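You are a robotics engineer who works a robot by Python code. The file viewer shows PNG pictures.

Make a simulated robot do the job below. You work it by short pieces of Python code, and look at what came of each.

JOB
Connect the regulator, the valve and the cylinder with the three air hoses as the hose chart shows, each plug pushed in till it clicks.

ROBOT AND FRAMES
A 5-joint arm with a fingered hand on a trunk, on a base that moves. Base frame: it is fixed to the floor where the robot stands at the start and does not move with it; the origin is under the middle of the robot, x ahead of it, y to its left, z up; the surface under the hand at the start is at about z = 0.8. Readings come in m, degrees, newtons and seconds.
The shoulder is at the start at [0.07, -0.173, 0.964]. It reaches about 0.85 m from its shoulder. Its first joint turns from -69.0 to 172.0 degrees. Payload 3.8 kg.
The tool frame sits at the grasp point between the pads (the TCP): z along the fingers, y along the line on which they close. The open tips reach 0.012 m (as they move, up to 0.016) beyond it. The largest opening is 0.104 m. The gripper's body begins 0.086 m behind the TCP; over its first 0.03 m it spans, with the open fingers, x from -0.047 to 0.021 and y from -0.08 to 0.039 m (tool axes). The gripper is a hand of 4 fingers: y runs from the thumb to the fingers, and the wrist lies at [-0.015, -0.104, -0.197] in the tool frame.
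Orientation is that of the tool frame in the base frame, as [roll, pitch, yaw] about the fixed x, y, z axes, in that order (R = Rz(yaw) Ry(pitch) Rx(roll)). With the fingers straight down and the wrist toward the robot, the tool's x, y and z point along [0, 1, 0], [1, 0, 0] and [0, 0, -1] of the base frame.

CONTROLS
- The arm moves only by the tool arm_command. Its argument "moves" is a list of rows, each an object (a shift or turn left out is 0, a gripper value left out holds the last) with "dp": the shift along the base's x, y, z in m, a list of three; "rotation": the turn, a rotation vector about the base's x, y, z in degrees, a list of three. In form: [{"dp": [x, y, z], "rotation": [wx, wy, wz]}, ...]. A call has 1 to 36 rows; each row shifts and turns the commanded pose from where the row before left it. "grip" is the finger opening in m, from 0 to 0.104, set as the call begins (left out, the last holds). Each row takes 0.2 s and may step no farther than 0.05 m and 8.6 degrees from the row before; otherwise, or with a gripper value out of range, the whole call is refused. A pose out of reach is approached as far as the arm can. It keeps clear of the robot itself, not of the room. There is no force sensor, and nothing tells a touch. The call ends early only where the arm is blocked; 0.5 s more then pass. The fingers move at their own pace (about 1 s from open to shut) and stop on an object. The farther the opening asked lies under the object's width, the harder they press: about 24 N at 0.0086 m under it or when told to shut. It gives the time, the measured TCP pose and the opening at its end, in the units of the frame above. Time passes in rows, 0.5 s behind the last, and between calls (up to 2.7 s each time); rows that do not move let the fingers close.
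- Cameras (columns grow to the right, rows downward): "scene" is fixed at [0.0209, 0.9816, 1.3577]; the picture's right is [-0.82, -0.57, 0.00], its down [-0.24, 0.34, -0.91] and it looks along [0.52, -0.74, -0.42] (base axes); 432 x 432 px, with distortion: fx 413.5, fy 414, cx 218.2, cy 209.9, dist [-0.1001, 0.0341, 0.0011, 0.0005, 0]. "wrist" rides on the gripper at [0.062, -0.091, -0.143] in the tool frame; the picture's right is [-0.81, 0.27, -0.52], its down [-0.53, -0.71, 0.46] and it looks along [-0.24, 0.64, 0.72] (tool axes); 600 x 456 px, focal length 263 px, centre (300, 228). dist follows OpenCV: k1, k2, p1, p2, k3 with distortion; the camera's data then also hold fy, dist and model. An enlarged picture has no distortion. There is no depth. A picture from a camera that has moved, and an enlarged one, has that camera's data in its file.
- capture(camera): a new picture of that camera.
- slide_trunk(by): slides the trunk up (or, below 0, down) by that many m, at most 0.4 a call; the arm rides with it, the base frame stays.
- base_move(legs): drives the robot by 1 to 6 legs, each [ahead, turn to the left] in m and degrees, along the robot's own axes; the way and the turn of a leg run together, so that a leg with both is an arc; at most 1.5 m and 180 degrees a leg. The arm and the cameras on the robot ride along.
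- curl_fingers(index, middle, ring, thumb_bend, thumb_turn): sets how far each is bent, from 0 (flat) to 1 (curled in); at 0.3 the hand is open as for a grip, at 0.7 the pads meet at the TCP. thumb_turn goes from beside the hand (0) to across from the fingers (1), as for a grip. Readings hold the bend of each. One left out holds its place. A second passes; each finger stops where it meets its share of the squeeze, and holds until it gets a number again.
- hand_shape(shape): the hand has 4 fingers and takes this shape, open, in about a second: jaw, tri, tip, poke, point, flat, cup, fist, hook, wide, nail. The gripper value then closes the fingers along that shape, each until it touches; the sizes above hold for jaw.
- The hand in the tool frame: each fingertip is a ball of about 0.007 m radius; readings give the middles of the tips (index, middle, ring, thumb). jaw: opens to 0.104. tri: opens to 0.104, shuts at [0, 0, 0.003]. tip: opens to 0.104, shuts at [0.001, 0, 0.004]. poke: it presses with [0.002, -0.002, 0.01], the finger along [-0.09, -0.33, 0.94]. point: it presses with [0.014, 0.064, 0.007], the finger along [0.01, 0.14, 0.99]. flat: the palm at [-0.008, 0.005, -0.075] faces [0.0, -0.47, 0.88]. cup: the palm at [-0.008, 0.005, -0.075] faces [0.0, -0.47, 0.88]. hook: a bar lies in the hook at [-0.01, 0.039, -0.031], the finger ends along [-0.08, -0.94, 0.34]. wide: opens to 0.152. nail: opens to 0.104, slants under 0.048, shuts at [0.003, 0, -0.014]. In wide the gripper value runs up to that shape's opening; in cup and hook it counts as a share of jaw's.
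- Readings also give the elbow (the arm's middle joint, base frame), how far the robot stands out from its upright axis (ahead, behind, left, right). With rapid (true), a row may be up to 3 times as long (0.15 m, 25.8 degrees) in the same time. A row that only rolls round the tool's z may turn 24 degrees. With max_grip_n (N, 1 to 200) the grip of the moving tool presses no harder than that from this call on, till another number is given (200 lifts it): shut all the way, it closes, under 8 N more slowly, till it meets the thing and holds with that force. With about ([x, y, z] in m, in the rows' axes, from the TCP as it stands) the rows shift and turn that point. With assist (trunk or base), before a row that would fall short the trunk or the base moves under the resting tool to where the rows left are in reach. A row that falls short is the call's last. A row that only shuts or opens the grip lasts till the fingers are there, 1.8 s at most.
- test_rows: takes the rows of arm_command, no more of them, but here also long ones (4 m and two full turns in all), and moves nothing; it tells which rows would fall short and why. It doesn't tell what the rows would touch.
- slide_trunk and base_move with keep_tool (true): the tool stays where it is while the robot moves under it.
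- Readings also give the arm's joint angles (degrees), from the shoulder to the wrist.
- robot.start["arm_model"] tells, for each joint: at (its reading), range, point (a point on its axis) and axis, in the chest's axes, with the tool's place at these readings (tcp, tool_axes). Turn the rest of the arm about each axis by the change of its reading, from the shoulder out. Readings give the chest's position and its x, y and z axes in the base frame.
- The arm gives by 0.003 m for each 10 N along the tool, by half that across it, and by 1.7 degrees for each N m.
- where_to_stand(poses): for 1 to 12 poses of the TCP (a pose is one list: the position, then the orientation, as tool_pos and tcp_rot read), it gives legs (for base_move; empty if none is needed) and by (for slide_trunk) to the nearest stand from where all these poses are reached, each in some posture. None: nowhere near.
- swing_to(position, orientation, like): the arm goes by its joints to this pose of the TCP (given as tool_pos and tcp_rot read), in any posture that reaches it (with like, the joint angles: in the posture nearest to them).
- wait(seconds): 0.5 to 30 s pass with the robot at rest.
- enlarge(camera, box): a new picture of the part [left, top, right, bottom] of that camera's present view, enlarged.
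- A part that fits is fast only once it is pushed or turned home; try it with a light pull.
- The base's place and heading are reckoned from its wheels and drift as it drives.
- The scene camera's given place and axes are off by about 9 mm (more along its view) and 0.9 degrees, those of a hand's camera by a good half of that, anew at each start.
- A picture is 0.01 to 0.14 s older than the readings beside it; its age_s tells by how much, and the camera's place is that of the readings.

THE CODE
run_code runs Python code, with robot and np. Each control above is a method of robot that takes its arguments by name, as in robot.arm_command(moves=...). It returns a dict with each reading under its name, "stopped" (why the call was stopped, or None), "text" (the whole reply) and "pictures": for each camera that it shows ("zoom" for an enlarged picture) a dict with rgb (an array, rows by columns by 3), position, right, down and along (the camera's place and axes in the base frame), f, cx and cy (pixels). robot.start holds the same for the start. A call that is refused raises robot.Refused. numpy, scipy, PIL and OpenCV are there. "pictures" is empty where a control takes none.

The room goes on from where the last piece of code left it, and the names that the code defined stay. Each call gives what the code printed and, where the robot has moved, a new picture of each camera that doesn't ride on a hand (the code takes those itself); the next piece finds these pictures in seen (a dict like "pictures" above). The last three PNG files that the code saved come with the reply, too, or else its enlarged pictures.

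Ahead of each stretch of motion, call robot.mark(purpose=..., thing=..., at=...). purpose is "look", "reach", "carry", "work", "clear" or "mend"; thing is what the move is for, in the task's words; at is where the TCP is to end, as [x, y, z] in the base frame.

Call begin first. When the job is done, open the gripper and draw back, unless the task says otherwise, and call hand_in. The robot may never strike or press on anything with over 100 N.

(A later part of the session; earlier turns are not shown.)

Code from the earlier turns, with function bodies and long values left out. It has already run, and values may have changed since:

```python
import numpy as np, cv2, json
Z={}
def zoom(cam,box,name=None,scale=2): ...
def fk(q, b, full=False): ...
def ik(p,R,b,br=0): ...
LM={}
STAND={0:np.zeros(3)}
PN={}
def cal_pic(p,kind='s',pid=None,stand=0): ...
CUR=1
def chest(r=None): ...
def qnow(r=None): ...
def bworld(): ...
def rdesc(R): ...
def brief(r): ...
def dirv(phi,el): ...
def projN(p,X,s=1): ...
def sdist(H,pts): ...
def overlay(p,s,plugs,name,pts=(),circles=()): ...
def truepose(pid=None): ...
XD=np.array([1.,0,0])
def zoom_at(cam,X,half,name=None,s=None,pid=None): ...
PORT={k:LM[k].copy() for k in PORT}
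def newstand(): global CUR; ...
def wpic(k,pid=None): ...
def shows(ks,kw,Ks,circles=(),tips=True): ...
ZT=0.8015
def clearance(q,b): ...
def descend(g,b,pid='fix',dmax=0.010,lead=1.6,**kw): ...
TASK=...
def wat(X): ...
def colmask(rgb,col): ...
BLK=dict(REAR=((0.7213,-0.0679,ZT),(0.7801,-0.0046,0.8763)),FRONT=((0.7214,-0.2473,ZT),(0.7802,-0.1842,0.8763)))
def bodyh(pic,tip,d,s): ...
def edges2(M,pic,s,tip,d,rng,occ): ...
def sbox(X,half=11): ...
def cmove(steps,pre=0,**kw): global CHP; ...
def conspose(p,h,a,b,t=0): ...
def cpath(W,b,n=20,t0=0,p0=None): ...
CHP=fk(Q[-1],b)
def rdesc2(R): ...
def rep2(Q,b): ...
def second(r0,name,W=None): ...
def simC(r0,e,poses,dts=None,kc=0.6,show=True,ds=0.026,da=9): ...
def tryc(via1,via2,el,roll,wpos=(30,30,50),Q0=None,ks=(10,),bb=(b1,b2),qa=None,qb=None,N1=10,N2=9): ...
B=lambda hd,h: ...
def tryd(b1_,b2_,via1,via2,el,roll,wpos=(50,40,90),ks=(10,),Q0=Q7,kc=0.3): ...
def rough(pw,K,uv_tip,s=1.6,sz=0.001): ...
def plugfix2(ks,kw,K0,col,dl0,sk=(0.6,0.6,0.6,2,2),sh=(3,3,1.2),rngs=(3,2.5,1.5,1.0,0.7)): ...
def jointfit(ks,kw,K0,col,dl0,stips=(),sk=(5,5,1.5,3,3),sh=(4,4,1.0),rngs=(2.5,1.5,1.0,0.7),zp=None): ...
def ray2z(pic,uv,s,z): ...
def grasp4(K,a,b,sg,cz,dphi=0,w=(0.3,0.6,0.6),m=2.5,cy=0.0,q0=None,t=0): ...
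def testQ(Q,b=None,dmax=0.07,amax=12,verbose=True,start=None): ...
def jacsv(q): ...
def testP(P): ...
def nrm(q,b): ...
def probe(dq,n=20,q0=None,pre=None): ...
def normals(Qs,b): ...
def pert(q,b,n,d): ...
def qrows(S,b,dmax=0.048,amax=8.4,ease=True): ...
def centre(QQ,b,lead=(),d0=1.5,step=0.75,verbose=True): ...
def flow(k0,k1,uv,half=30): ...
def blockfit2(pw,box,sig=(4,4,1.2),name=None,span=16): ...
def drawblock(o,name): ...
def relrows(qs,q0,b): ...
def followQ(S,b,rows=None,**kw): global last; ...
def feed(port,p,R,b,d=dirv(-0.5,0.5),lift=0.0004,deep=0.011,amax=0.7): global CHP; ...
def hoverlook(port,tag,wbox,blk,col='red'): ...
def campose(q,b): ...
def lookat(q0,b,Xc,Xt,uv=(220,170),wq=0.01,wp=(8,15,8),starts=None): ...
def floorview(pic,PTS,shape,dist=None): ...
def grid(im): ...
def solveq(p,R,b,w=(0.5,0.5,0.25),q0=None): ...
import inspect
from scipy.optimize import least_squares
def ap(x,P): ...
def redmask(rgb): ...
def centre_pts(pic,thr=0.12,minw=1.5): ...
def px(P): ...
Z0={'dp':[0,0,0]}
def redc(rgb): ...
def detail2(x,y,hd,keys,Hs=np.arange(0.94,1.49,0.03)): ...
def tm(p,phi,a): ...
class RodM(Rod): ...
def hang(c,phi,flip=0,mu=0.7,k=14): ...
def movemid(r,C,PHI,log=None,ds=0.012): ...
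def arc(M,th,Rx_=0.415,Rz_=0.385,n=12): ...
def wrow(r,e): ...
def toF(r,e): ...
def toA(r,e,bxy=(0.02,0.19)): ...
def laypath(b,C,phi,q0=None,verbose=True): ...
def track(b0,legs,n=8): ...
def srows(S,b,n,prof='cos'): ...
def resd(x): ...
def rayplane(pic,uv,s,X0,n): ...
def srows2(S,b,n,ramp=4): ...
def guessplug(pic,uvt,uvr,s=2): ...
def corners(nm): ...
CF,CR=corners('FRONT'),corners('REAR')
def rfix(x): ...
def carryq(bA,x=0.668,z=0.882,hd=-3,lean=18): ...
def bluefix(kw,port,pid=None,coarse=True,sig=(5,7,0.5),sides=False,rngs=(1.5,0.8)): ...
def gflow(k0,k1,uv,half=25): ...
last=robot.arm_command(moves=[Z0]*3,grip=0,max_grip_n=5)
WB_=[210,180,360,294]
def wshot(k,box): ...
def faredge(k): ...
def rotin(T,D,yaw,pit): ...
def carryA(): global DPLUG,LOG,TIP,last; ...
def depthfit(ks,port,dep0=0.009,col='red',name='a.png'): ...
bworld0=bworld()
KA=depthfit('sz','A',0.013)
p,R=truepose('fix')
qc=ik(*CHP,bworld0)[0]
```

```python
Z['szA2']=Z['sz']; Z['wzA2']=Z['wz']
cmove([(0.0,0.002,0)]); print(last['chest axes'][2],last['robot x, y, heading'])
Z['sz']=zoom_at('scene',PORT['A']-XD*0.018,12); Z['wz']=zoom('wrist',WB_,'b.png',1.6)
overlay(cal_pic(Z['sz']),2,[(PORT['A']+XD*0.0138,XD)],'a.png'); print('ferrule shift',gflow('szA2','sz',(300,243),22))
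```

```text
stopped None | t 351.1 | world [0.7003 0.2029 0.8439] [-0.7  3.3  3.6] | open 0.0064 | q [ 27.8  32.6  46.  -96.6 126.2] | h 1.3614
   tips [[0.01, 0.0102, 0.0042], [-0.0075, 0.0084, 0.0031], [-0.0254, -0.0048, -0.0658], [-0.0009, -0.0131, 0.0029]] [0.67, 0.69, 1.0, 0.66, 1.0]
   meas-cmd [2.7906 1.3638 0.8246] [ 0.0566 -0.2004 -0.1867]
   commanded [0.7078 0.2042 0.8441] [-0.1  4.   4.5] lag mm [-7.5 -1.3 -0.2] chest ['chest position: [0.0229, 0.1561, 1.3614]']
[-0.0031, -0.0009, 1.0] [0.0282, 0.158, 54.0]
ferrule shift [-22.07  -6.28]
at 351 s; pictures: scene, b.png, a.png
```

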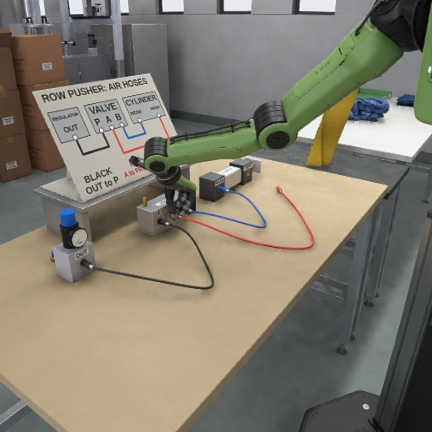

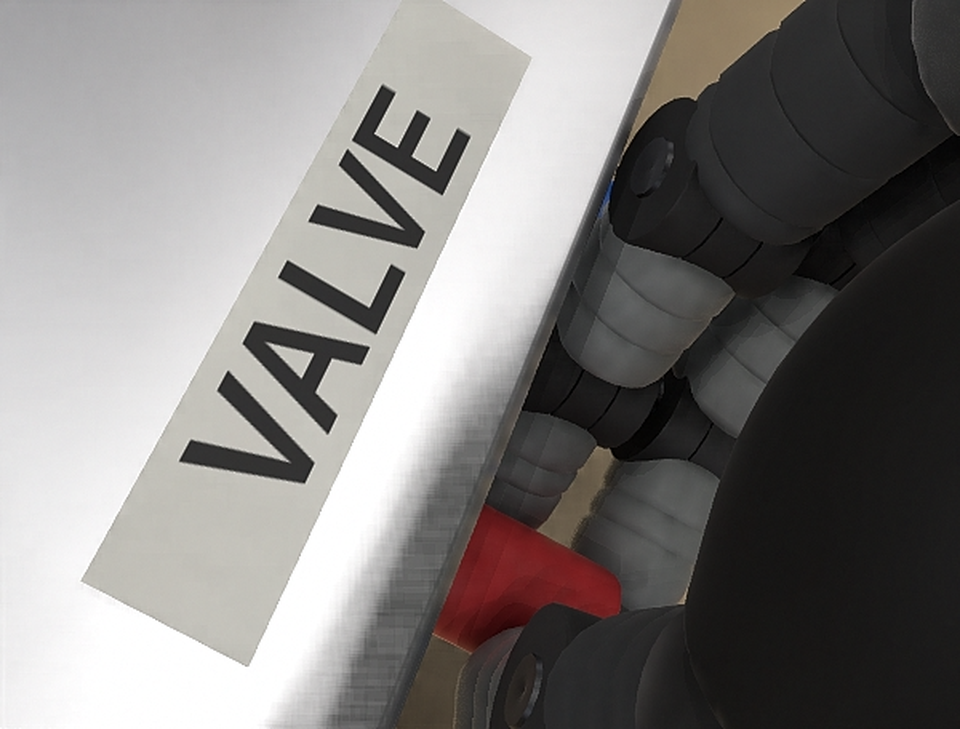

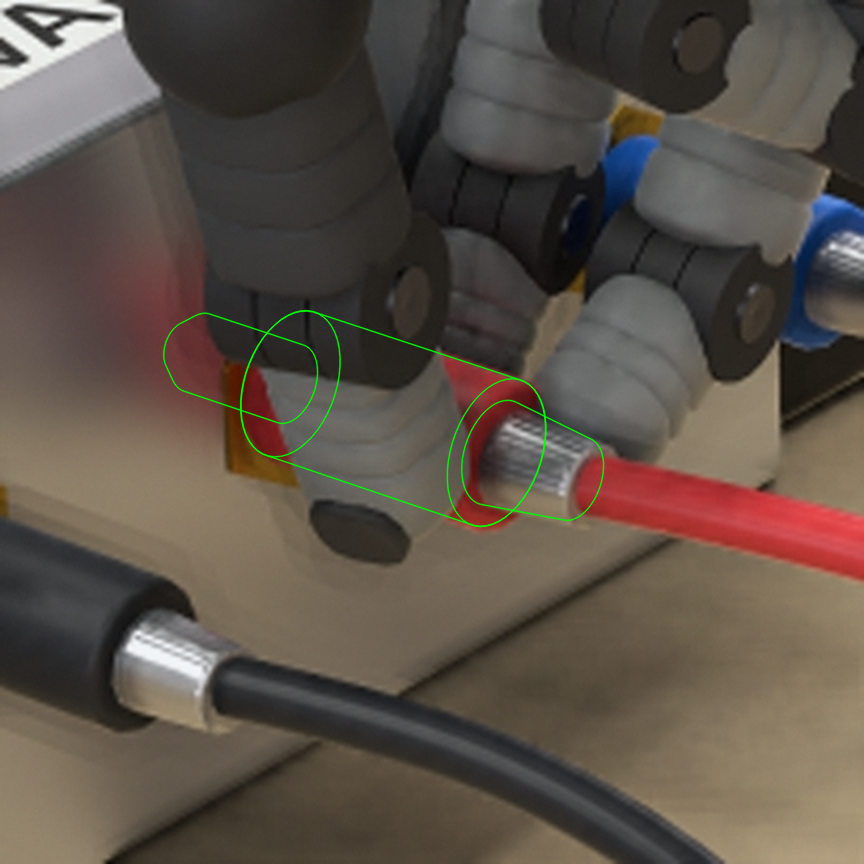

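```python
Z['szA3']=Z['sz']; boxA=sbox(PORT['A']-XD*0.018,12)
robot.mark(purpose='work',thing='red plug in valve port A: light pull to check that it holds',at=wat([0.696,0.202,0.844]))
cmove([(-0.005,-0.001,0),(-0.0043,-0.001,0),(-0.003,-0.0003,0)]); print(last['chest axes'][2])
Z['szA4']=zoom_at('scene',PORT['A']-XD*0.018,12)
overlay(cal_pic(Z['szA4']),2,[(PORT['A']+XD*0.0138,XD)],'a.png'); print('ferrule shift',gflow('szA3','szA4',(278,237),20))
```

```text
stopped None | t 352.0 | world [0.6986 0.2021 0.8445] [-0.3  4.1  3.2] | open 0.0063 | q [ 25.5  32.6  50.2 -98.4 127.2] | h 1.3599
   tips [[0.011, 0.011, 0.0041], [-0.0071, 0.0089, 0.0038], [-0.0254, -0.0048, -0.0658], [0.001, -0.0128, 0.003]] [0.66, 0.69, 1.0, 0.66, 1.0]
   meas-cmd [10.6605  1.1137  0.6065] [ 0.7364 -0.8795  0.4895]
   commanded [0.6955 0.2019 0.8441] [-0.1  4.   3.3] lag mm [3.1 0.1 0.4] chest ['chest position: [0.0283, 0.1548, 1.3599]']
[0.0004, -0.0008, 1.0]
ferrule shift [-1.37  0.66]
at 352 s; pictures: scene, a.png
```

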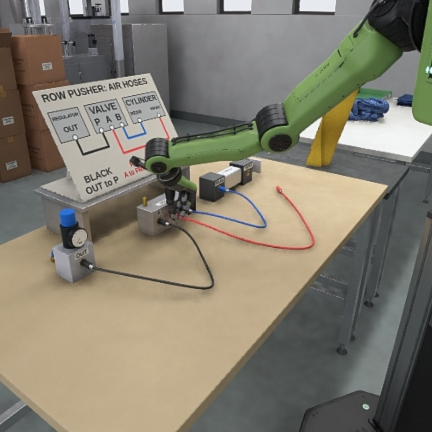

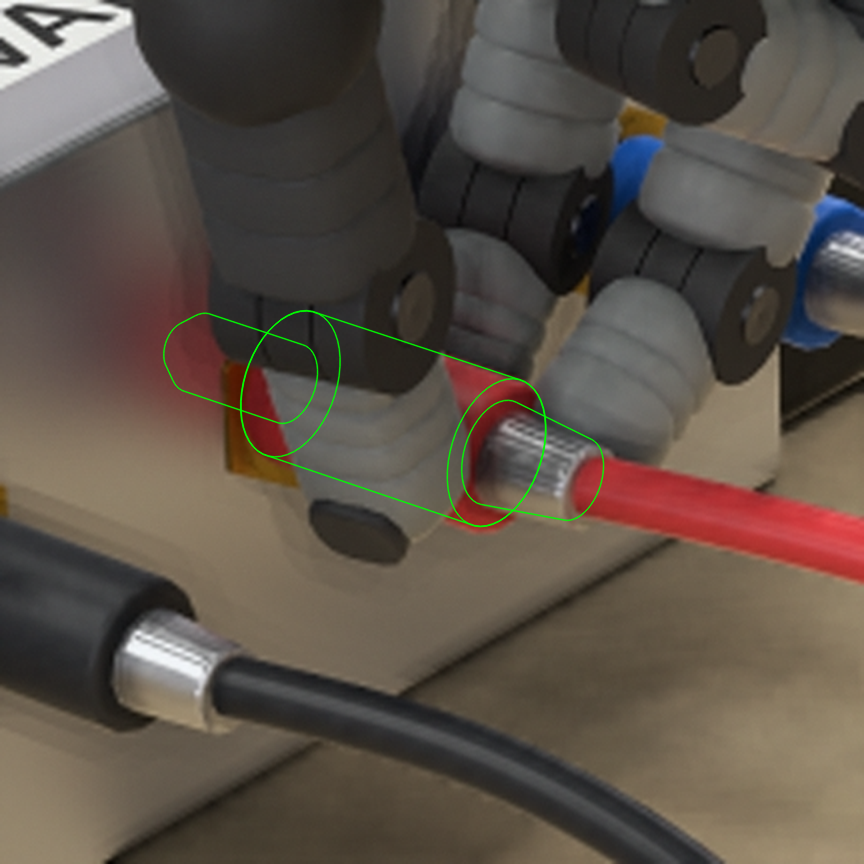

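```python
b=bworld0; qS=ik(*CHP,b)[0]; pS=CHP[0]
Wr=[[*pS,-0.1,4],[pS[0]-0.006,0.2022,0.856,0,7],[0.675,0.2025,0.878,0,11],[0.664,0.2025,0.895,0,14]]
Sr=np.array(cpath(Wr,b,20,t0=3)); Sr[0]=qS; Qr=qrows(Sr,b,dmax=0.022); rep2(Qr,b)
rows=[Z0,Z0]+relrows(Qr,qS,b); t_=robot.test_rows(moves=rows)['text']; print(t_[:50])
if t_.startswith('every'):
    robot.mark(purpose='clear',thing='red plug, home in valve port A',at=wat(Wr[-1][:3]))
    followQ(Sr,b,rows,grip=0.022); brief(last)
    PN.pop('fix',None); Z['wA5']=zoom('wrist',[170,190,330,370],'b.png',1.8); Z['sA5']=zoom('scene',[130,160,330,290],'a.png')
```

```text
[  23.   33.   57. -101.  129.] [0.691 0.202 0.853] [-0.  6.  3.] elbow [0.43 0.13 1.11] clear 0.011
[  18.   33.   67. -105.  133.] [0.681 0.202 0.87 ] [-0. 10.  3.] elbow [0.42 0.12 1.1 ] clear 0.028
[  14.   34.   75. -109.  136.] [0.67  0.202 0.887] [-1. 13.  2.] elbow [0.41 0.1  1.1 ] clear 0.04
[  13.   34.   79. -111.  137.] [0.664 0.202 0.895] [-1. 14.  3.] elbow [0.41 0.09 1.09] clear 0.047
every row is in reach
fingertips at the last pose,
stopped None | t 354.5 | world [0.6652 0.2031 0.8958] [-0.3 13.9  2.2] | open 0.0236 | q [  12.    34.4   80.1 -111.6  137.3] | h 1.3616
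   tips [[0.0085, 0.0185, 0.0043], [-0.0088, 0.0174, 0.0041], [-0.0254, -0.007, -0.0549], [0.0005, -0.0198, 0.0027]] [0.61, 0.61, 0.95, 0.61, 1.0]
at 354 s; pictures: scene, b.png, a.png
```

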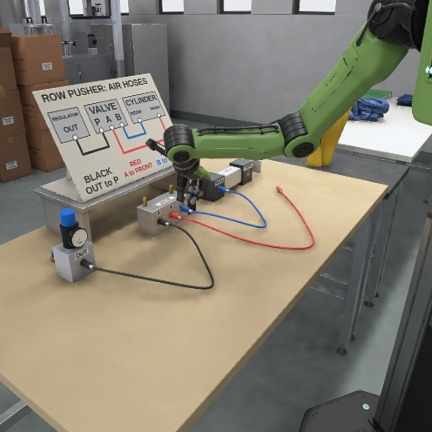

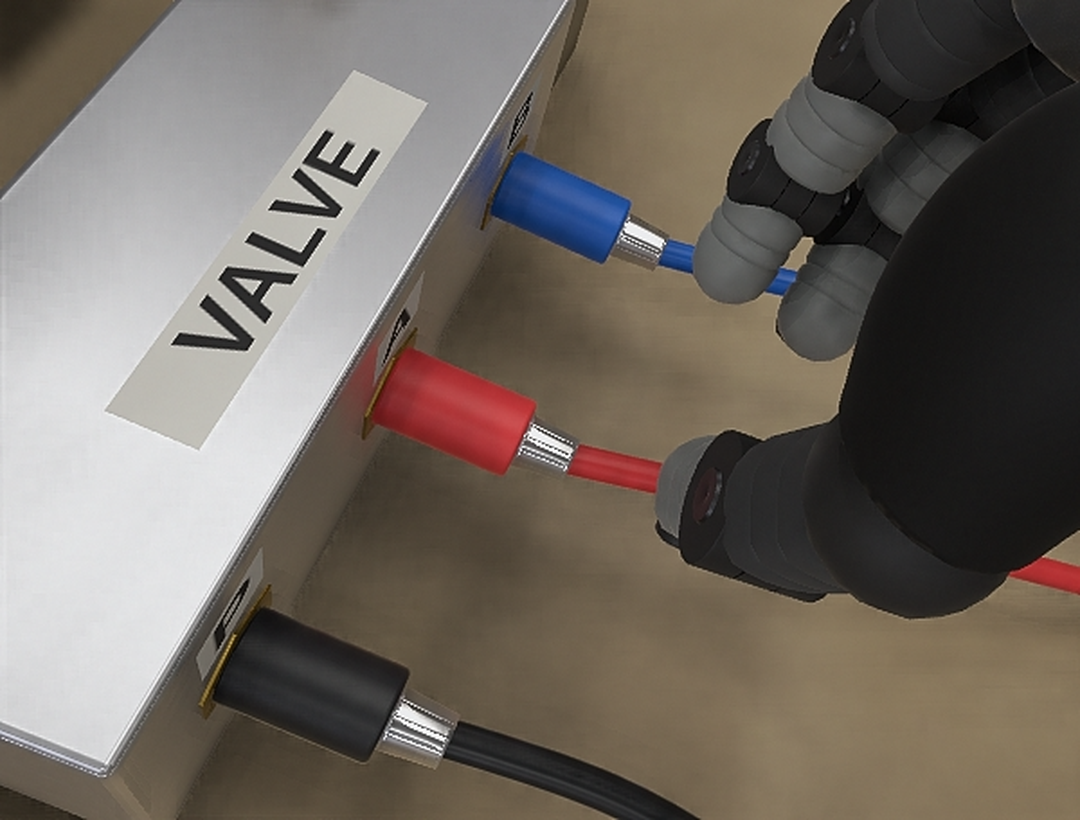

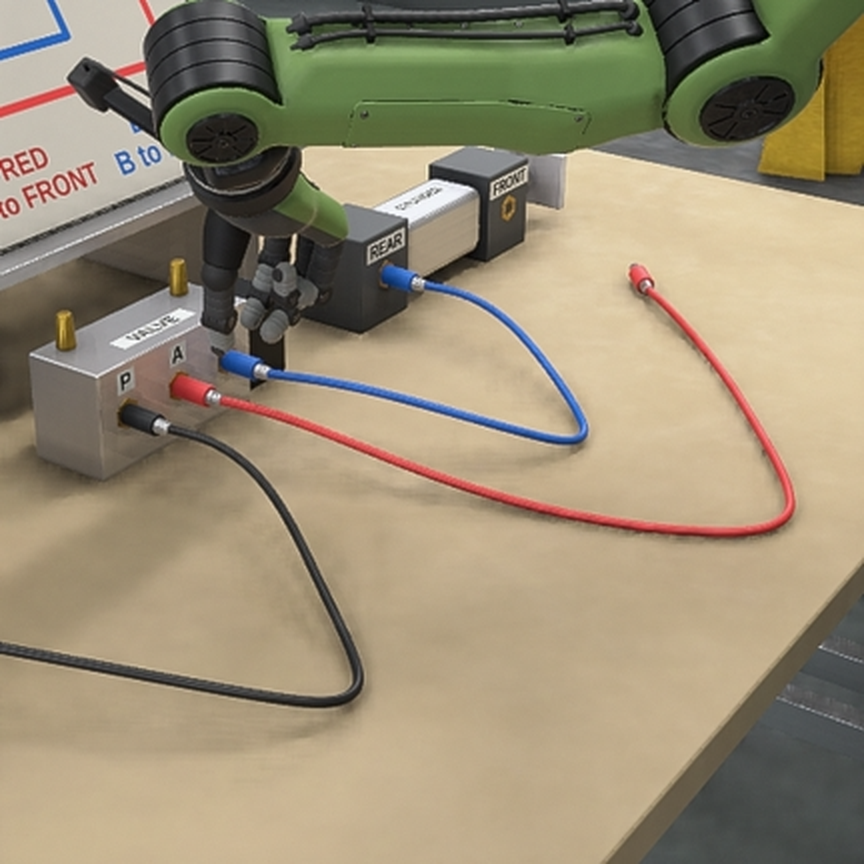

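```python
sl=cal_pic(Z['sA5']); K0_=guessplug(sl,(634,264),(648,291))
Z['sR']=zoom_at('scene',K0_[0]-K0_[1]*0.025,11); pic=cal_pic(Z['sR']); M=cv2.GaussianBlur(colmask(pic['rgb'],'red').astype(np.float32),(0,0),0.8)
x=np.r_[K0_[0][:2]*1000,np.degrees(np.arctan2(K0_[1][1],K0_[1][0]))]; un=lambda x:(np.r_[x[:2]/1000,0.8088],dirv(x[2],0.2)); x0=x.copy()
for rng in (5,3,2,1.2,0.8):
    E=edges2(M,pic,2,*un(x),rng,[]); mm=np.linalg.norm(K0_[0]-pic['position'])/pic['f']/2*1000
    x=least_squares(lambda x:np.r_[(x-x0)/20,(sdist(bodyh(pic,*un(x),2),E)*mm-0.05)/0.6],x,loss='soft_l1').x
KR_=un(x); print(x,len(E)); overlay(pic,2,[KR_],'a.png')
HR=np.array([ray2z(sl,u_,2,ZT+0.004) for u_ in [(648,291),(690,333),(740,398),(775,455),(791,500),(775,522),(720,532),(640,525)]]); print(HR[:,:2].round(3).tolist())
b=bworld(); print(b); hd=x[2]
TASK.update({'R':(tuple(KR_[0]-KR_[1]*0.0295+[0,0,0.0033]),hd,0.5),'Rh':(tuple(KR_[0]-KR_[1]*0.0295+[0,0,0.035]),hd,4),'F0':((0.683,-0.2157,0.845),6,-2),'F':((0.708,-0.2157,0.845),0,3),'Fm':((0.64,-0.22,0.845),-25,8)})
Hs=np.arange(1.24,1.40,0.01)
for dx in (0,0.03):
  for hd_ in (14,18,22,26): detail2(b[0]+dx,b[1],hd_,['R','Rh','Fm','F0','F'],Hs)
```

```text
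[ 0.6127 -0.2374  0.8093] len 0.0559 heading -51.1
[ 610.1171 -232.472   -49.3652] 59
[[0.581, -0.201], [0.518, -0.146], [0.44, -0.065], [0.386, 0.0], [0.353, 0.05], [0.35, 0.082], [0.372, 0.112], [0.416, 0.133]]
[ 0.0224  0.1635 55.8017  1.3616]
stand 0.022382915254798096 0.16351891837730043 14
     124 125 126 127 128 129 130 131 132 133 134 135 136 137 138 139
R      .   .   .   6   6   7   7   8   8   9   9  10   .   .   .   .
Rh     .   .   .   .   .   .   7   7   7   8   8   8   9  10  10  11
Fm    10  10  11  11  11  11  12  12  12  13  13  14  14  15  15  16
F0    14  14  15  15  15  16  17   .   .   .   .   .   .   .   .   .
F     16  17  17  18   .   .   .   .   .   .   .   .   .   .   .   .
stand 0.022382915254798096 0.16351891837730043 18
     124 125 126 127 128 129 130 131 132 133 134 135 136 137 138 139
R      .   .   .   2   2   2   3   3   4   5   6   7   .   .   .   .
Rh    72  67   .   .   .   .   .   2   3   3   4   4   5   5   6   7
Fm     6   6   6   6   7   7   7   8   8   9   9  10  10  11  11  12
F0     9   9   9  10  10  11  11  12  13  14   .   .   .   .   .   .
F     11  12  12  12  13  14  15   .   .   .   .   .   .   .   .   .
stand 0.022382915254798096 0.16351891837730043 22
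     124 125 126 127 128 129 130 131 132 133 134 135 136 137 138 139
R      .   .   .   .  -2  -2  -1   0   0   1   .   .   .   .   .   .
Rh     .   .  75  66   .   .   .  -2  -2  -1  -1   0   1   2   2   4
Fm     1   1   1   2   2   2   3   3   4   4   5   5   6   7   7   8
F0     3   3   4   4   5   5   6   6   7   8   9  11   .   .   .   .
F      6   6   7   7   8   8   9  10  11   .   .   .   .   .   .   .
stand 0.022382915254798096 0.16351891837730043 26
     124 125 126 127 128 129 130 131 132 133 134 135 136 137 138 139
R      .  68   .   .  -6  -6  -5  -4  -3   .   .   .   .   .   .   .
Rh     .   .   .   .   .   .   .  -7  -6  -6  -5  -4  -3  -2  -1   .
Fm    -5  -4  -4  -3  -3  -3  -2  -1  -1   0   0   1   2   3   3   4
F0    -3  -2  -2  -1  -1   0   1   1   2   3   4   5   6   .   .   .
F      1   1   2   2   3   3   4   5   6   7   .   .   .   .   .   .
stand 0.052382915254798094 0.16351891837730043 14
     124 125 126 127 128 129 130 131 132 133 134 135 136 137 138 139
R      .   .   .   .   .   .   3   4   4   5   5   6   6   7   8   9
Rh    71  66   .   .   .   .   .   .   .   4   5   5   5   6   6   7
Fm     7   7   8   8   8   8   9   9   9  10  10  11  11  12  12  13
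F0     9  10  10  10  11  11  11  12  12  13  13  14  15  16   .   .
F     11  12  12  12  12  13  13  14  14  15  16   .   .   .   .   .
stand 0.052382915254798094 0.16351891837730043 18
     124 125 126 127 128 129 130 131 132 133 134 135 136 137 138 139
R      .   .   .   .   .   .  -1  -1   0   0   1   2   2   3   4   .
Rh     .   .   .  66   .   .   .   .   .   .   0   0   1   1   2   3
Fm     .   2   3   3   3   4   4   5   5   5   6   6   7   7   8   9
F0     4   5   5   5   6   6   7   7   8   8   9   9  10  11  12   .
F      7   7   7   7   8   8   9   9  10  10  11  12  13   .   .   .
stand 0.052382915254798094 0.16351891837730043 22
     124 125 126 127 128 129 130 131 132 133 134 135 136 137 138 139
R      .   .   .   .   .   .   .  -5  -5  -4  -3  -2  -1   0   .   .
Rh     .   .   .   .  78   .   .   .   .   .  -5  -4  -4  -3  -2  -2
Fm     .   .  -2  -2  -2  -1  -1   0   0   1   1   2   3   3   4   5
F0    -1  -1   0   0   1   1   2   2   3   3   4   5   5   6   7   8
F      1   2   2   3   3   4   4   5   5   6   7   7   8   9   .   .
stand 0.052382915254798094 0.16351891837730043 26
     124 125 126 127 128 129 130 131 132 133 134 135 136 137 138 139
R      .   .   .  66   .   .   . -10  -9  -8  -7  -6   .   .   .   .
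Rh     .   .   .   .   .   .   .   .   .   . -10  -9  -8  -7  -7  -6
Fm     .   .   .  -7  -7  -6  -6  -5  -5  -4  -3  -3  -2  -1  -1   0
F0    -7  -6  -6  -5  -5  -4  -3  -3  -2  -1  -1   0   1   2   3   4
F     -4  -4  -3  -2  -2  -1  -1   0   1   1   2   3   4   5   6   .
at 354 s; pictures: a.png
```

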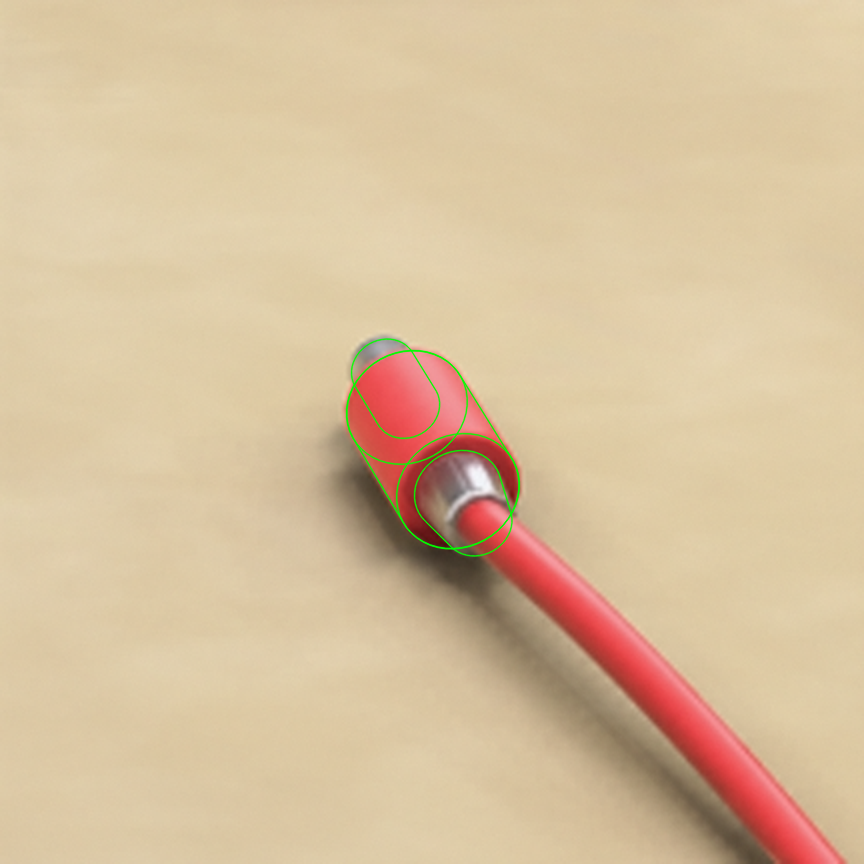

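```python
pR=KR_[0]-KR_[1]*0.0297+[0,0,0.0031]
for hd_,h_,dx in [(21,1.30,0),(21.5,1.31,0),(22,1.32,0),(20,1.32,0.02)]:
    bb=np.array([b[0]+dx*0.94,b[1]+dx*0.34,hd_,h_]); print('stand',bb)
    for nm,X_,hh,ll in [('hover+30',pR+[0,0,0.03],hd,4),('hover+15',pR+[0,0,0.015],hd,2),('pick',pR,hd,0.5),('lift',pR+[0.006,-0.001,0.014],hd+3,4),('mid',[0.64,-0.218,0.846],-22,7),('pre',[0.683,-0.2175,0.845],3,-1),('feed',[0.704,-0.2175,0.845],3,-1),('push',[0.712,-0.215,0.844],0,4)]:
        o=conspose(np.array(X_),hh,ll,bb,3); print('   %-9s'%nm,round(o[2],1),o[3].round(1))
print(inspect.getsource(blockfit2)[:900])
```

```text
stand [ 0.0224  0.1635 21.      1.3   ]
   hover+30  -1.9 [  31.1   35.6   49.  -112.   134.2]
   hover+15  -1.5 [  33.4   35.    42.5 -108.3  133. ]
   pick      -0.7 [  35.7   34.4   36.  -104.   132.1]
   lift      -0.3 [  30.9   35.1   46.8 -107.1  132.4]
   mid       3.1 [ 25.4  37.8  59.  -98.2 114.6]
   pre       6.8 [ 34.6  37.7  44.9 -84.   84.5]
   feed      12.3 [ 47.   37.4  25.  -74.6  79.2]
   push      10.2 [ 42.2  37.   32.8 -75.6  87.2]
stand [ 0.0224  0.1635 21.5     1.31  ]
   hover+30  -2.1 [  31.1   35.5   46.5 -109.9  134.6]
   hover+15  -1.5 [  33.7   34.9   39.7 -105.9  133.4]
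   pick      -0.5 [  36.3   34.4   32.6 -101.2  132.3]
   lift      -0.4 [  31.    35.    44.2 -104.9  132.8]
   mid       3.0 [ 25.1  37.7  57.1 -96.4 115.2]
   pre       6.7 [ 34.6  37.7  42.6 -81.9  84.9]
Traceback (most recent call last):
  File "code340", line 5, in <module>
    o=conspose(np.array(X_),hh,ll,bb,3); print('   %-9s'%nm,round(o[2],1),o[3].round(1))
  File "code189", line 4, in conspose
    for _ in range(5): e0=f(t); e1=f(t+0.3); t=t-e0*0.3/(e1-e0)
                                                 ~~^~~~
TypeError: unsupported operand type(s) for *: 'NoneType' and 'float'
at 354 s; pictures: none, as the robot has not moved
```

```python
def standrep(bb):
    print('stand',bb.round(3))
    for nm,X_,hh,ll in [('hover+30',pR+[0,0,0.03],hd,4),('hover+15',pR+[0,0,0.015],hd,2),('pick',pR,hd,0.5),('lift',pR+[0.006,-0.001,0.014],hd+3,4),('mid',[0.64,-0.218,0.846],-22,7),('pre',[0.683,-0.2175,0.845],3,-1),('feed',[0.704,-0.2175,0.845],3,-1),('push',[0.712,-0.215,0.844],0,4)]:
        try: o=conspose(np.array(X_),hh,ll,bb,3); print('   %-9s'%nm,round(o[2],1),o[3].round(1))
        except Exception: print('   %-9s'%nm,'none')
for xy,hd_,h_ in [((0.041,0.170),19,1.305),((0.05,0.173),18,1.31),((0.046,0.150),20,1.32),((0.041,0.15),20.5,1.315),((0.0224,0.1635),20,1.285)]:
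    standrep(np.array([*xy,hd_,h_]))
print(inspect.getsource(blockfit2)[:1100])
```

```text
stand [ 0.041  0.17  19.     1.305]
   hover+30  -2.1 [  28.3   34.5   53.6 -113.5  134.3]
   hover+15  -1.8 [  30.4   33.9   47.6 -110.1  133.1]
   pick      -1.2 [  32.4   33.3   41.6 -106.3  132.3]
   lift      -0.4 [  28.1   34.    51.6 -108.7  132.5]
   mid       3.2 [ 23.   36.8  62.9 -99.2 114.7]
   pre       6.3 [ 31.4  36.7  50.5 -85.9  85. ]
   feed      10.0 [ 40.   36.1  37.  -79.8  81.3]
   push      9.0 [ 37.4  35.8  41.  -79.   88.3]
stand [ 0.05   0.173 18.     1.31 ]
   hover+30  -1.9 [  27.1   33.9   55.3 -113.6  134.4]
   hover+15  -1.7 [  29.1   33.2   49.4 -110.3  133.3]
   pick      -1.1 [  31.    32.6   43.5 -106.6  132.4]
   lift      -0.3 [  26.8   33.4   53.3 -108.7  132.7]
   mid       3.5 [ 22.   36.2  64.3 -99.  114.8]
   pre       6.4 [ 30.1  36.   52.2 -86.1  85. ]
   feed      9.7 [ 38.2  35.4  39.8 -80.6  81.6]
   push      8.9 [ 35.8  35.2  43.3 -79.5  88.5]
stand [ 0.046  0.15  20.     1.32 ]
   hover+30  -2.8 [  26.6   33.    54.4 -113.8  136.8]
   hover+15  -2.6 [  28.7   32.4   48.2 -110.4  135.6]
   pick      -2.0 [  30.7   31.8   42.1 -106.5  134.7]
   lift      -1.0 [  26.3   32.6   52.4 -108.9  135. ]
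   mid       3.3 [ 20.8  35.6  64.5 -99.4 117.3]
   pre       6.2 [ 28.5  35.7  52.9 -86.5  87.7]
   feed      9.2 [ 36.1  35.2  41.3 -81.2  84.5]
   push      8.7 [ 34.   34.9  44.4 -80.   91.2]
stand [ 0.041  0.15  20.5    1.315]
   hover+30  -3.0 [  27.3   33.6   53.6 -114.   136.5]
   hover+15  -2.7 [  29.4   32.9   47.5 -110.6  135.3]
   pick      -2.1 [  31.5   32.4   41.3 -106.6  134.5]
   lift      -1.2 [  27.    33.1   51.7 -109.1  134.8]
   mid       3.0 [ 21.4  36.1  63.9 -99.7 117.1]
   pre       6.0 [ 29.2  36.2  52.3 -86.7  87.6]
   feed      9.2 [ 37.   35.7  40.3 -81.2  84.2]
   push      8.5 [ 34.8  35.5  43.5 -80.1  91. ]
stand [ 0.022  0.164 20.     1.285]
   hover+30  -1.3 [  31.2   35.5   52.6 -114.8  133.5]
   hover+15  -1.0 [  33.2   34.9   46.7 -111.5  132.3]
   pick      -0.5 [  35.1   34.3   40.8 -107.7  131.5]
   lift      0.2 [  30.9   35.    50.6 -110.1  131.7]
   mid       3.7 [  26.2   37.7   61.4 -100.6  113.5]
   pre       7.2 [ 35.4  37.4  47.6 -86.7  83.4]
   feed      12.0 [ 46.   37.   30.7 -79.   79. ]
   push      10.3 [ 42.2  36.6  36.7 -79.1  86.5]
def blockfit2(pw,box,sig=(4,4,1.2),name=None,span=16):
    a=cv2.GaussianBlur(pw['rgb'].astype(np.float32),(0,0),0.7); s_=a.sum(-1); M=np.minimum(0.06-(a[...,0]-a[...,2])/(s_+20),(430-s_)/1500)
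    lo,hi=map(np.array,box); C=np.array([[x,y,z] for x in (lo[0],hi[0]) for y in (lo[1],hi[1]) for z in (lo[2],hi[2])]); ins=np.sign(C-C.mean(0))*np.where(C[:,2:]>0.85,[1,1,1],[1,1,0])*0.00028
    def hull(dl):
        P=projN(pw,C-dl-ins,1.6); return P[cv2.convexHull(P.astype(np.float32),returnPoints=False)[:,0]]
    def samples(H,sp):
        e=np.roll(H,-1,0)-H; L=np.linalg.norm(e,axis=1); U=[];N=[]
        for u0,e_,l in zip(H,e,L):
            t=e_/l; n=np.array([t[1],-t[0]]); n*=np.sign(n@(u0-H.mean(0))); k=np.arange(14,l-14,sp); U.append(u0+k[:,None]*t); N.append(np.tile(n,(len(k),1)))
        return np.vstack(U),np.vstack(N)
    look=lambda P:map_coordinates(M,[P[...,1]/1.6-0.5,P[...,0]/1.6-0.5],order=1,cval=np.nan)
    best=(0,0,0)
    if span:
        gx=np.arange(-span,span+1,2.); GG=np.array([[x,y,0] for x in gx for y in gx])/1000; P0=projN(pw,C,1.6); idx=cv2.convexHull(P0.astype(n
at 354 s; pictures: none, as the robot has not moved
```

```python
b=bworld(); tn=(17.5-b[2])/1.018; bF=np.r_[track(b,[[0.03,17.5-b[2]]])[-1],1.315]; print(bF); standrep(bF)
robot.mark(purpose='reach',thing='second plug of the red hose',at=wat(pR))
qnowc=Sr[-1]
last=robot.base_move(legs=[[0.03,tn]]); print(last['stopped'],last.get('cut short'),last['robot x, y, heading'])
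newstand(); STAND[CUR][2]+=np.radians(0.018*tn); b=bworld(); print(b); PN.pop('fix',None)
bF=np.r_[b[:3],1.315]; oH=conspose(pR+[0,0,0.019],hd,2,bF,0); qH=oH[3]; print(oH[2],qH)
S2=np.array([qnowc+(qH-qnowc)*t for t in np.linspace(0,1,40)]); Q2=qrows(S2,b,dmax=0.035); rep2(Q2,b); rows2=relrows(Q2,S2[0],b)
t_=robot.test_rows(moves=rows2)['text']; print(t_[:40])
if t_.startswith('every') and min(clearance(q,b).min() for q in S2)>0.035 and not last['stopped']:
    followQ(S2,b,rows2,grip=0.028); brief(last)
    Z['wR0']=robot.capture(camera='wrist')['pictures']['wrist']; Z['sR0']=zoom_at('scene',pR+[0,0,0.03],20); shows('sR0','wR0',[KR_])
```

```text
[ 0.046   0.1811 17.5     1.315 ]
stand [ 0.046  0.181 17.5    1.315]
   hover+30  -0.8 [  28.4   33.9   52.3 -110.7  133.7]
   hover+15  -0.4 [  30.6   33.2   46.1 -107.2  132.5]
   pick      0.2 [  32.8   32.7   39.7 -103.2  131.5]
   lift      0.9 [  28.3   33.4   50.  -105.8  131.9]
   mid       4.3 [ 23.5  36.   60.9 -96.4 113.8]
   pre       7.5 [ 32.9  35.8  46.9 -82.9  83.4]
   feed      11.8 [ 43.1  35.3  30.6 -75.5  79.2]
   push      10.4 [ 39.5  35.   36.3 -75.4  86.6]
None None [0.0512, 0.1727, 17.2]
[ 0.0441  0.1817 18.3244  1.3613]
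-1.3145385105664074 [  30.7079   34.0271   45.6399 -107.8235  132.3864]
[  16.   34.   74. -111.  136.] [ 0.586 -0.188  0.891] [-40.  12.   2.] elbow [ 0.32 -0.11  1.1 ] clear 0.076
[  22.   34.   62. -109.  135.] [ 0.592 -0.201  0.884] [-44.   8.   0.] elbow [ 0.35 -0.1   1.11] clear 0.07
[  28.   34.   51. -108.  133.] [ 0.592 -0.209  0.879] [-48.   4.  -1.] elbow [ 0.37 -0.09  1.13] clear 0.064
[  31.   34.   46. -108.  132.] [ 0.591 -0.21   0.877] [-49.   2.  -1.] elbow [ 0.38 -0.08  1.13] clear 0.062
every row is in reach
fingertips at the 
stopped None | t 358.6 | world [ 0.589  -0.211   0.8773] [-49.5   2.1  -1.7] | open 0.0277 | q [  30.2   34.    46.5 -108.5  132.7] | h 1.3613
   tips [[0.0088, 0.0214, 0.0044], [-0.0088, 0.0219, 0.0045], [-0.0254, -0.007, -0.0549], [0.0004, -0.022, 0.0028]] [0.59, 0.59, 0.95, 0.59, 1.0]
at 359 s; pictures: scene, a.png, b.png
```

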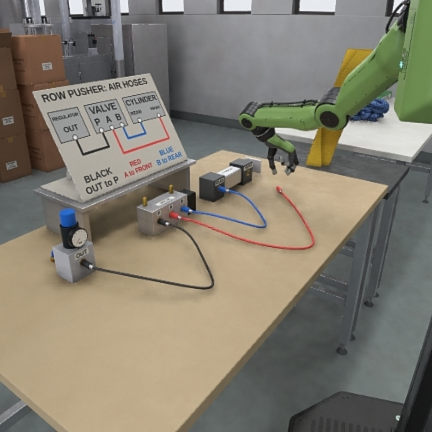

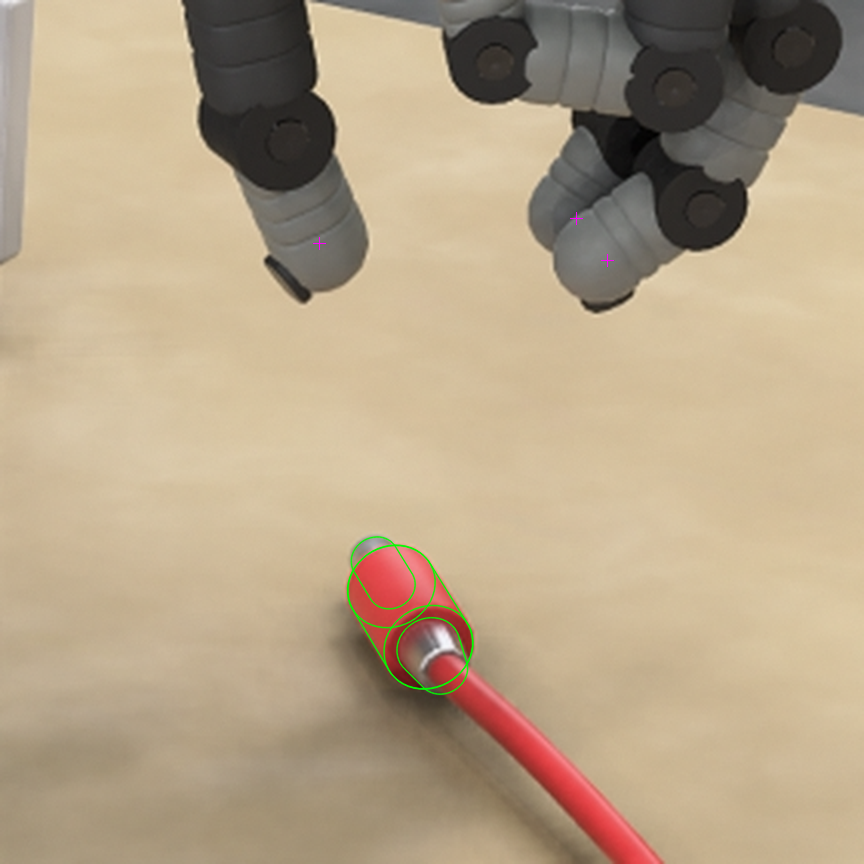

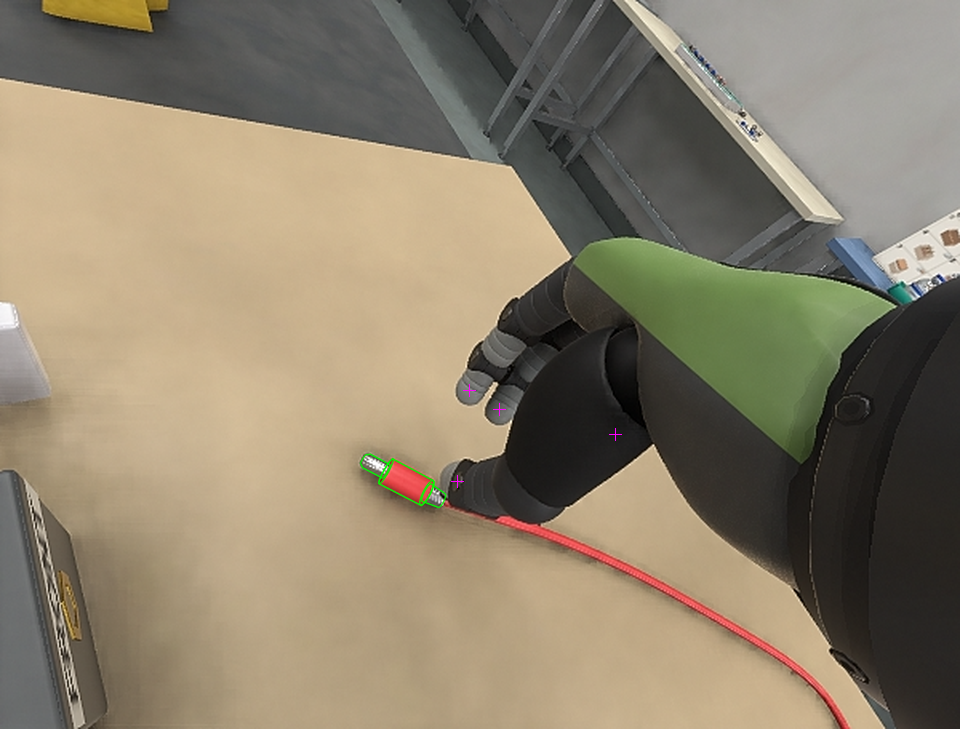

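```python
Z['wF']=zoom('wrist',[0,280,130,456]); pw=wpic('wF')
overlay(pw,2,[],'a.png',pts=[CF[k] for k in [(0,0,1),(0,0,0),(0,1,0),(0,1,1)]]+[PORT['FRONT']],circles=[(PORT['FRONT'],XD,0.0045)])
print([projN(pw,X_,2)[0].round() for X_ in [CF[(0,0,1)],CF[(0,0,0)],CF[(0,1,0)],PORT['FRONT']]])
Z['wR1']=zoom('wrist',[200,255,320,346]); Z['sR1']=zoom_at('scene',KR_[0]-KR_[1]*0.025,11)
o=blockfit2(pw,BLK['FRONT'],span=0); drawblock(o,'b.png')
```

```text
[array([53., 62.]), array([228., 271.]), array([356., 852.]), array([233., 510.])]
block [-0.66  0.23 -0.02] coarse (0, 0, 0) n 5 rms 2.5
at 359 s; pictures: a.png, b.png
```

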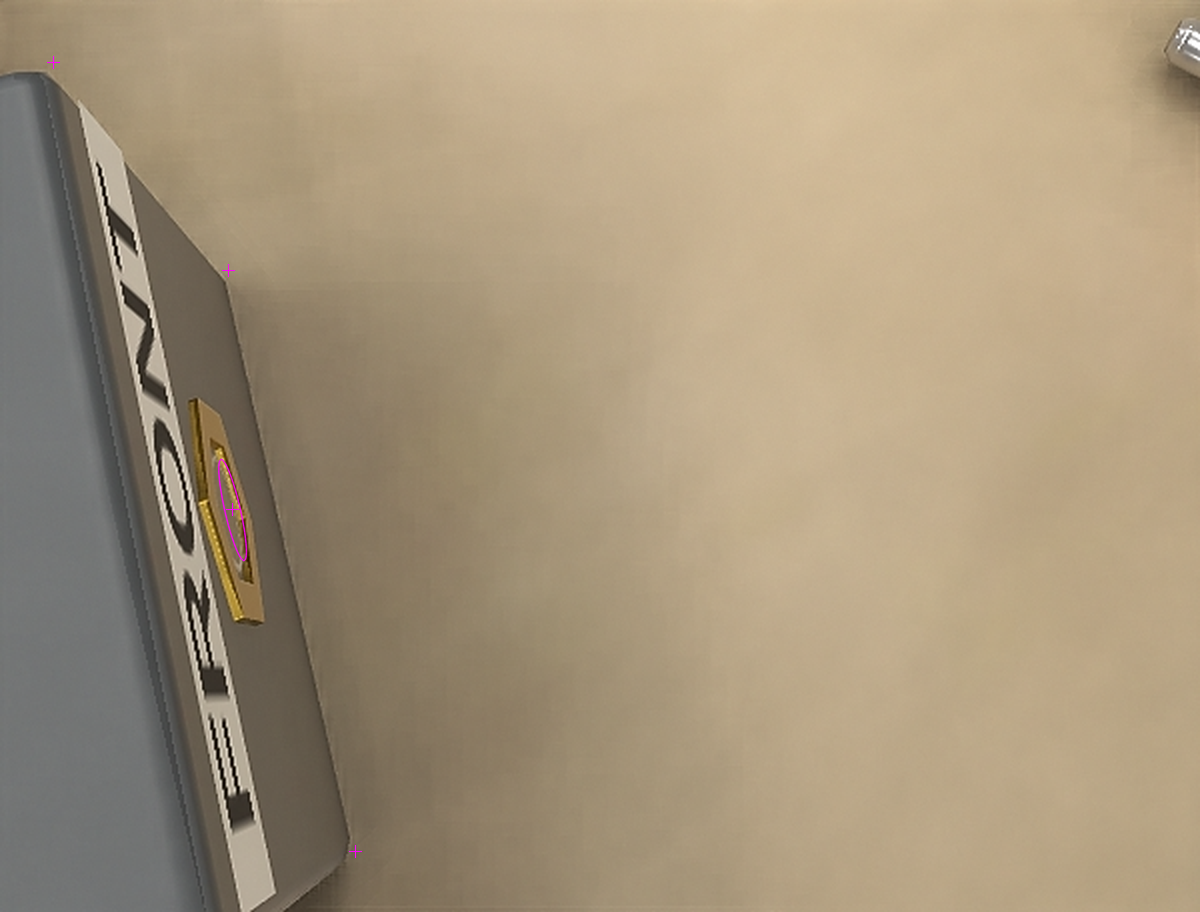

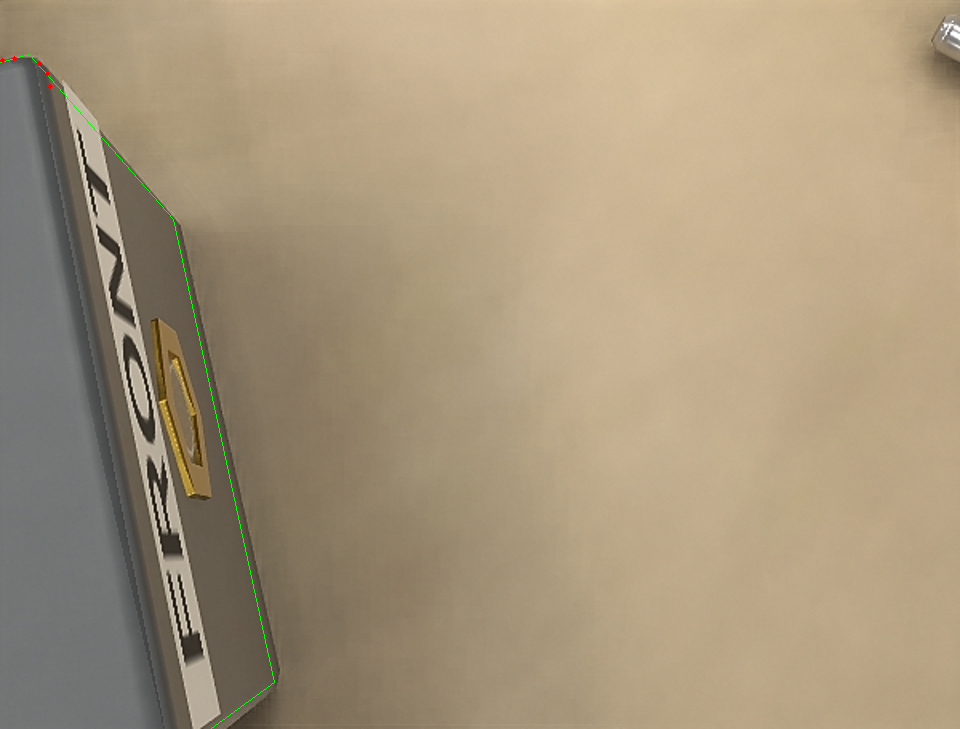

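```python
KR1=plugfix2('sR1','wR1',KR_,'red',np.zeros(3),sk=(2,2,0.4,3,2),sh=(0.4,0.4,0.7)); PN.pop('fix',None)
last=robot.slide_trunk(by=1.315-last['chest position'][2]); brief(last); b=bworld()
Z['wR2']=zoom('wrist',[225,225,355,324]); Z['sR2']=zoom_at('scene',KR1[0]-KR1[1]*0.025+[0,0,0.006],14)
KR2=plugfix2('sR2','wR2',KR1,'red',np.zeros(3),sk=(0.5,0.5,0.3,1.5,1.5),sh=(1,1,1.0)); print(truepose('fix')[0])
```

```text
tip [ 0.6103 -0.2325  0.8086] phi,el [-49.3  -0.3] hand fix [-0.12  0.03 -0.16] n [84, 63] rms 0.22
stopped None | t 359.8 | world [ 0.5884 -0.2103  0.8307] [-49.5   2.1  -1.5] | open 0.0277 | q [  30.4   33.9   45.9 -107.9  132.7] | h 1.3173
   tips [[0.0088, 0.0214, 0.0044], [-0.0088, 0.0219, 0.0045], [-0.0254, -0.007, -0.0549], [0.0004, -0.022, 0.0028]] [0.59, 0.59, 0.95, 0.59, 1.0]
tip [ 0.61   -0.2323  0.8086] phi,el [-49.6  -0.6] hand fix [ 0.06 -1.33  0.13] n [63, 64] rms 0.19
[ 0.5884 -0.2117  0.8309]
at 360 s; pictures: scene, b.png, a.png
```

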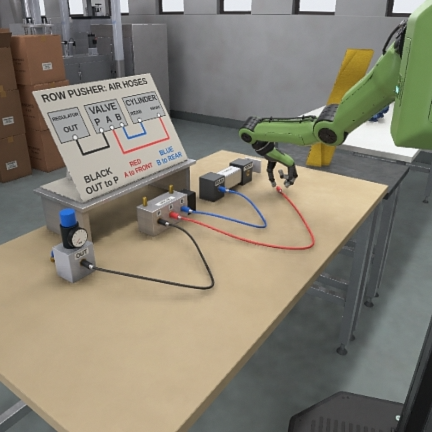

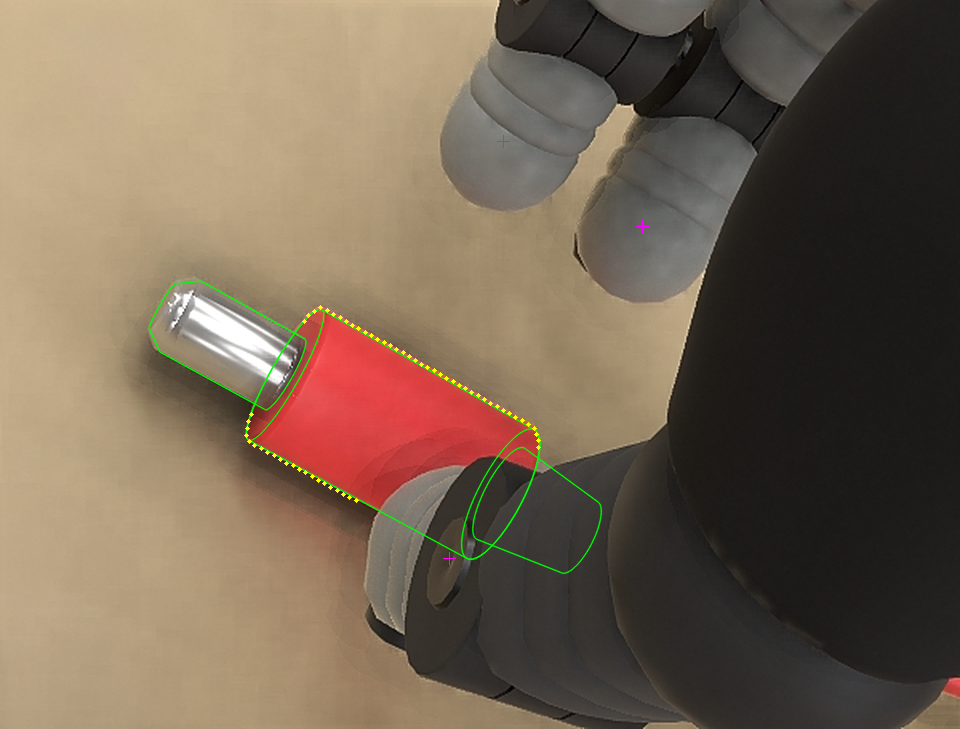

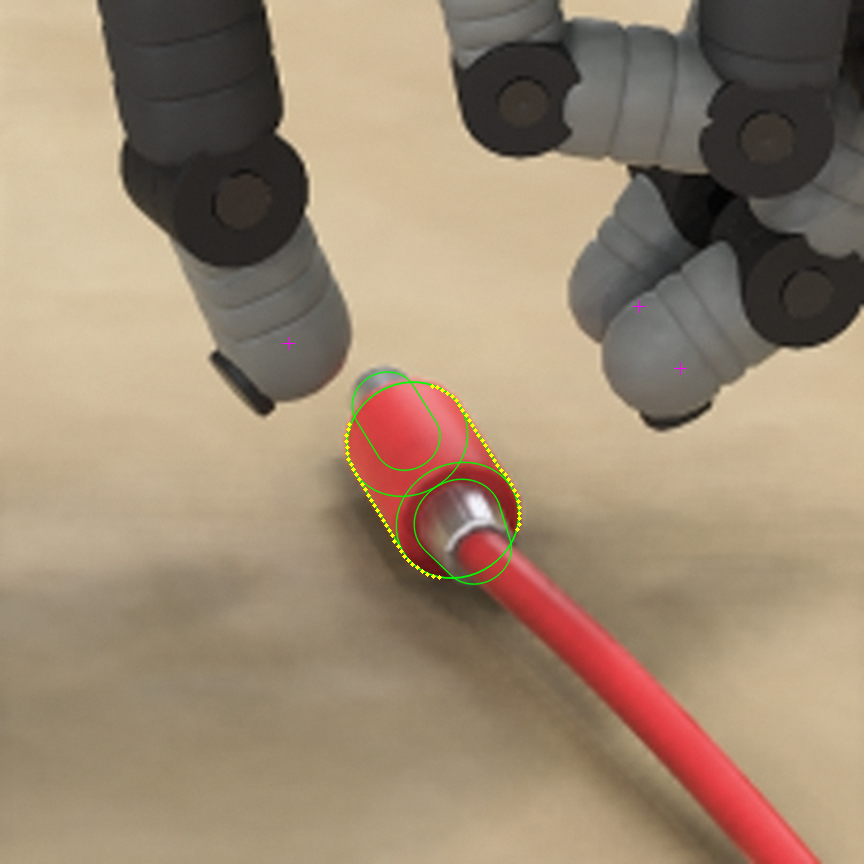

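```python
KR2=(KR2[0],dirv(-49.5,0)); g=grasp4(KR2,0.5,b,0.0296,0.0023,t=-0.3,cy=-0.001); print(g[0],g[2],g[3],g[4])
descend(g,b,'fix',dmax=0.008)
Z['wR3']=zoom('wrist',[235,215,365,314]); Z['sR3']=zoom_at('scene',KR2[0]-KR2[1]*0.027,12)
KR3=plugfix2('sR3','wR3',KR2,'red',np.zeros(3),sk=(0.4,0.4,0.2,1,1),sh=(2,2,1.0)); p,R=truepose('fix'); print(p,np.round(rdesc(R),1),'in hand',R.T@(KR3[0]-p))
```

```text
[ 0.59   -0.2104  0.8109] [  33.2121   33.1409   37.5052 -102.0519  131.7766] [-49.5   0.5  -0.3] 0.0
[  30.3   34.    45.6 -107.7  132.7] [ 0.5884 -0.2117  0.8309] [-49.5   2.1  -1.6]
[  30.8   33.8   44.4 -106.8  132.6] [ 0.5889 -0.2113  0.8275] [-49.5   1.8  -1.4]
[  31.3   33.7   43.1 -105.9  132.4] [ 0.5893 -0.211   0.8242] [-49.5   1.6  -1.1]
[  31.8   33.5   41.7 -105.   132.3] [ 0.5897 -0.2107  0.8209] [-49.5   1.3  -0.9]
[  32.3   33.4   40.3 -104.   132.1] [ 0.59   -0.2104  0.8175] [-49.5   1.   -0.7]
[  32.7   33.3   38.9 -103.   132. ] [ 0.59   -0.2104  0.8142] [-49.5   0.8  -0.5]
[  33.2   33.1   37.5 -102.1  131.8] [ 0.59   -0.2104  0.8109] [-49.5   0.5  -0.3]
4 rows: every row is in reach
stopped None | t 360.9 | world [ 0.5905 -0.2086  0.8121] [-49.5   0.5  -0.3] | open 0.0283 | q [  33.2   33.1   38.  -102.6  131.9] | h 1.3174
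   tips [[0.0088, 0.0214, 0.0044], [-0.0088, 0.0219, 0.0045], [-0.0254, -0.007, -0.0549], [0.0004, -0.0214, 0.003]] [0.59, 0.59, 0.95, 0.59, 1.0]
   meas-cmd [0.4963 0.4773 1.3711] [-0.0047  0.0432 -0.0194]
tip [ 0.6099 -0.2324  0.8086] phi,el [-49.7  -0.5] hand fix [-1.58 -0.74 -1.08] n [77, 64] rms 0.28
[ 0.5889 -0.2094  0.811 ] [-49.5   0.5  -0.3] in hand [ 0.0311 -0.0011  0.0027]
at 361 s; pictures: scene, b.png, a.png
```

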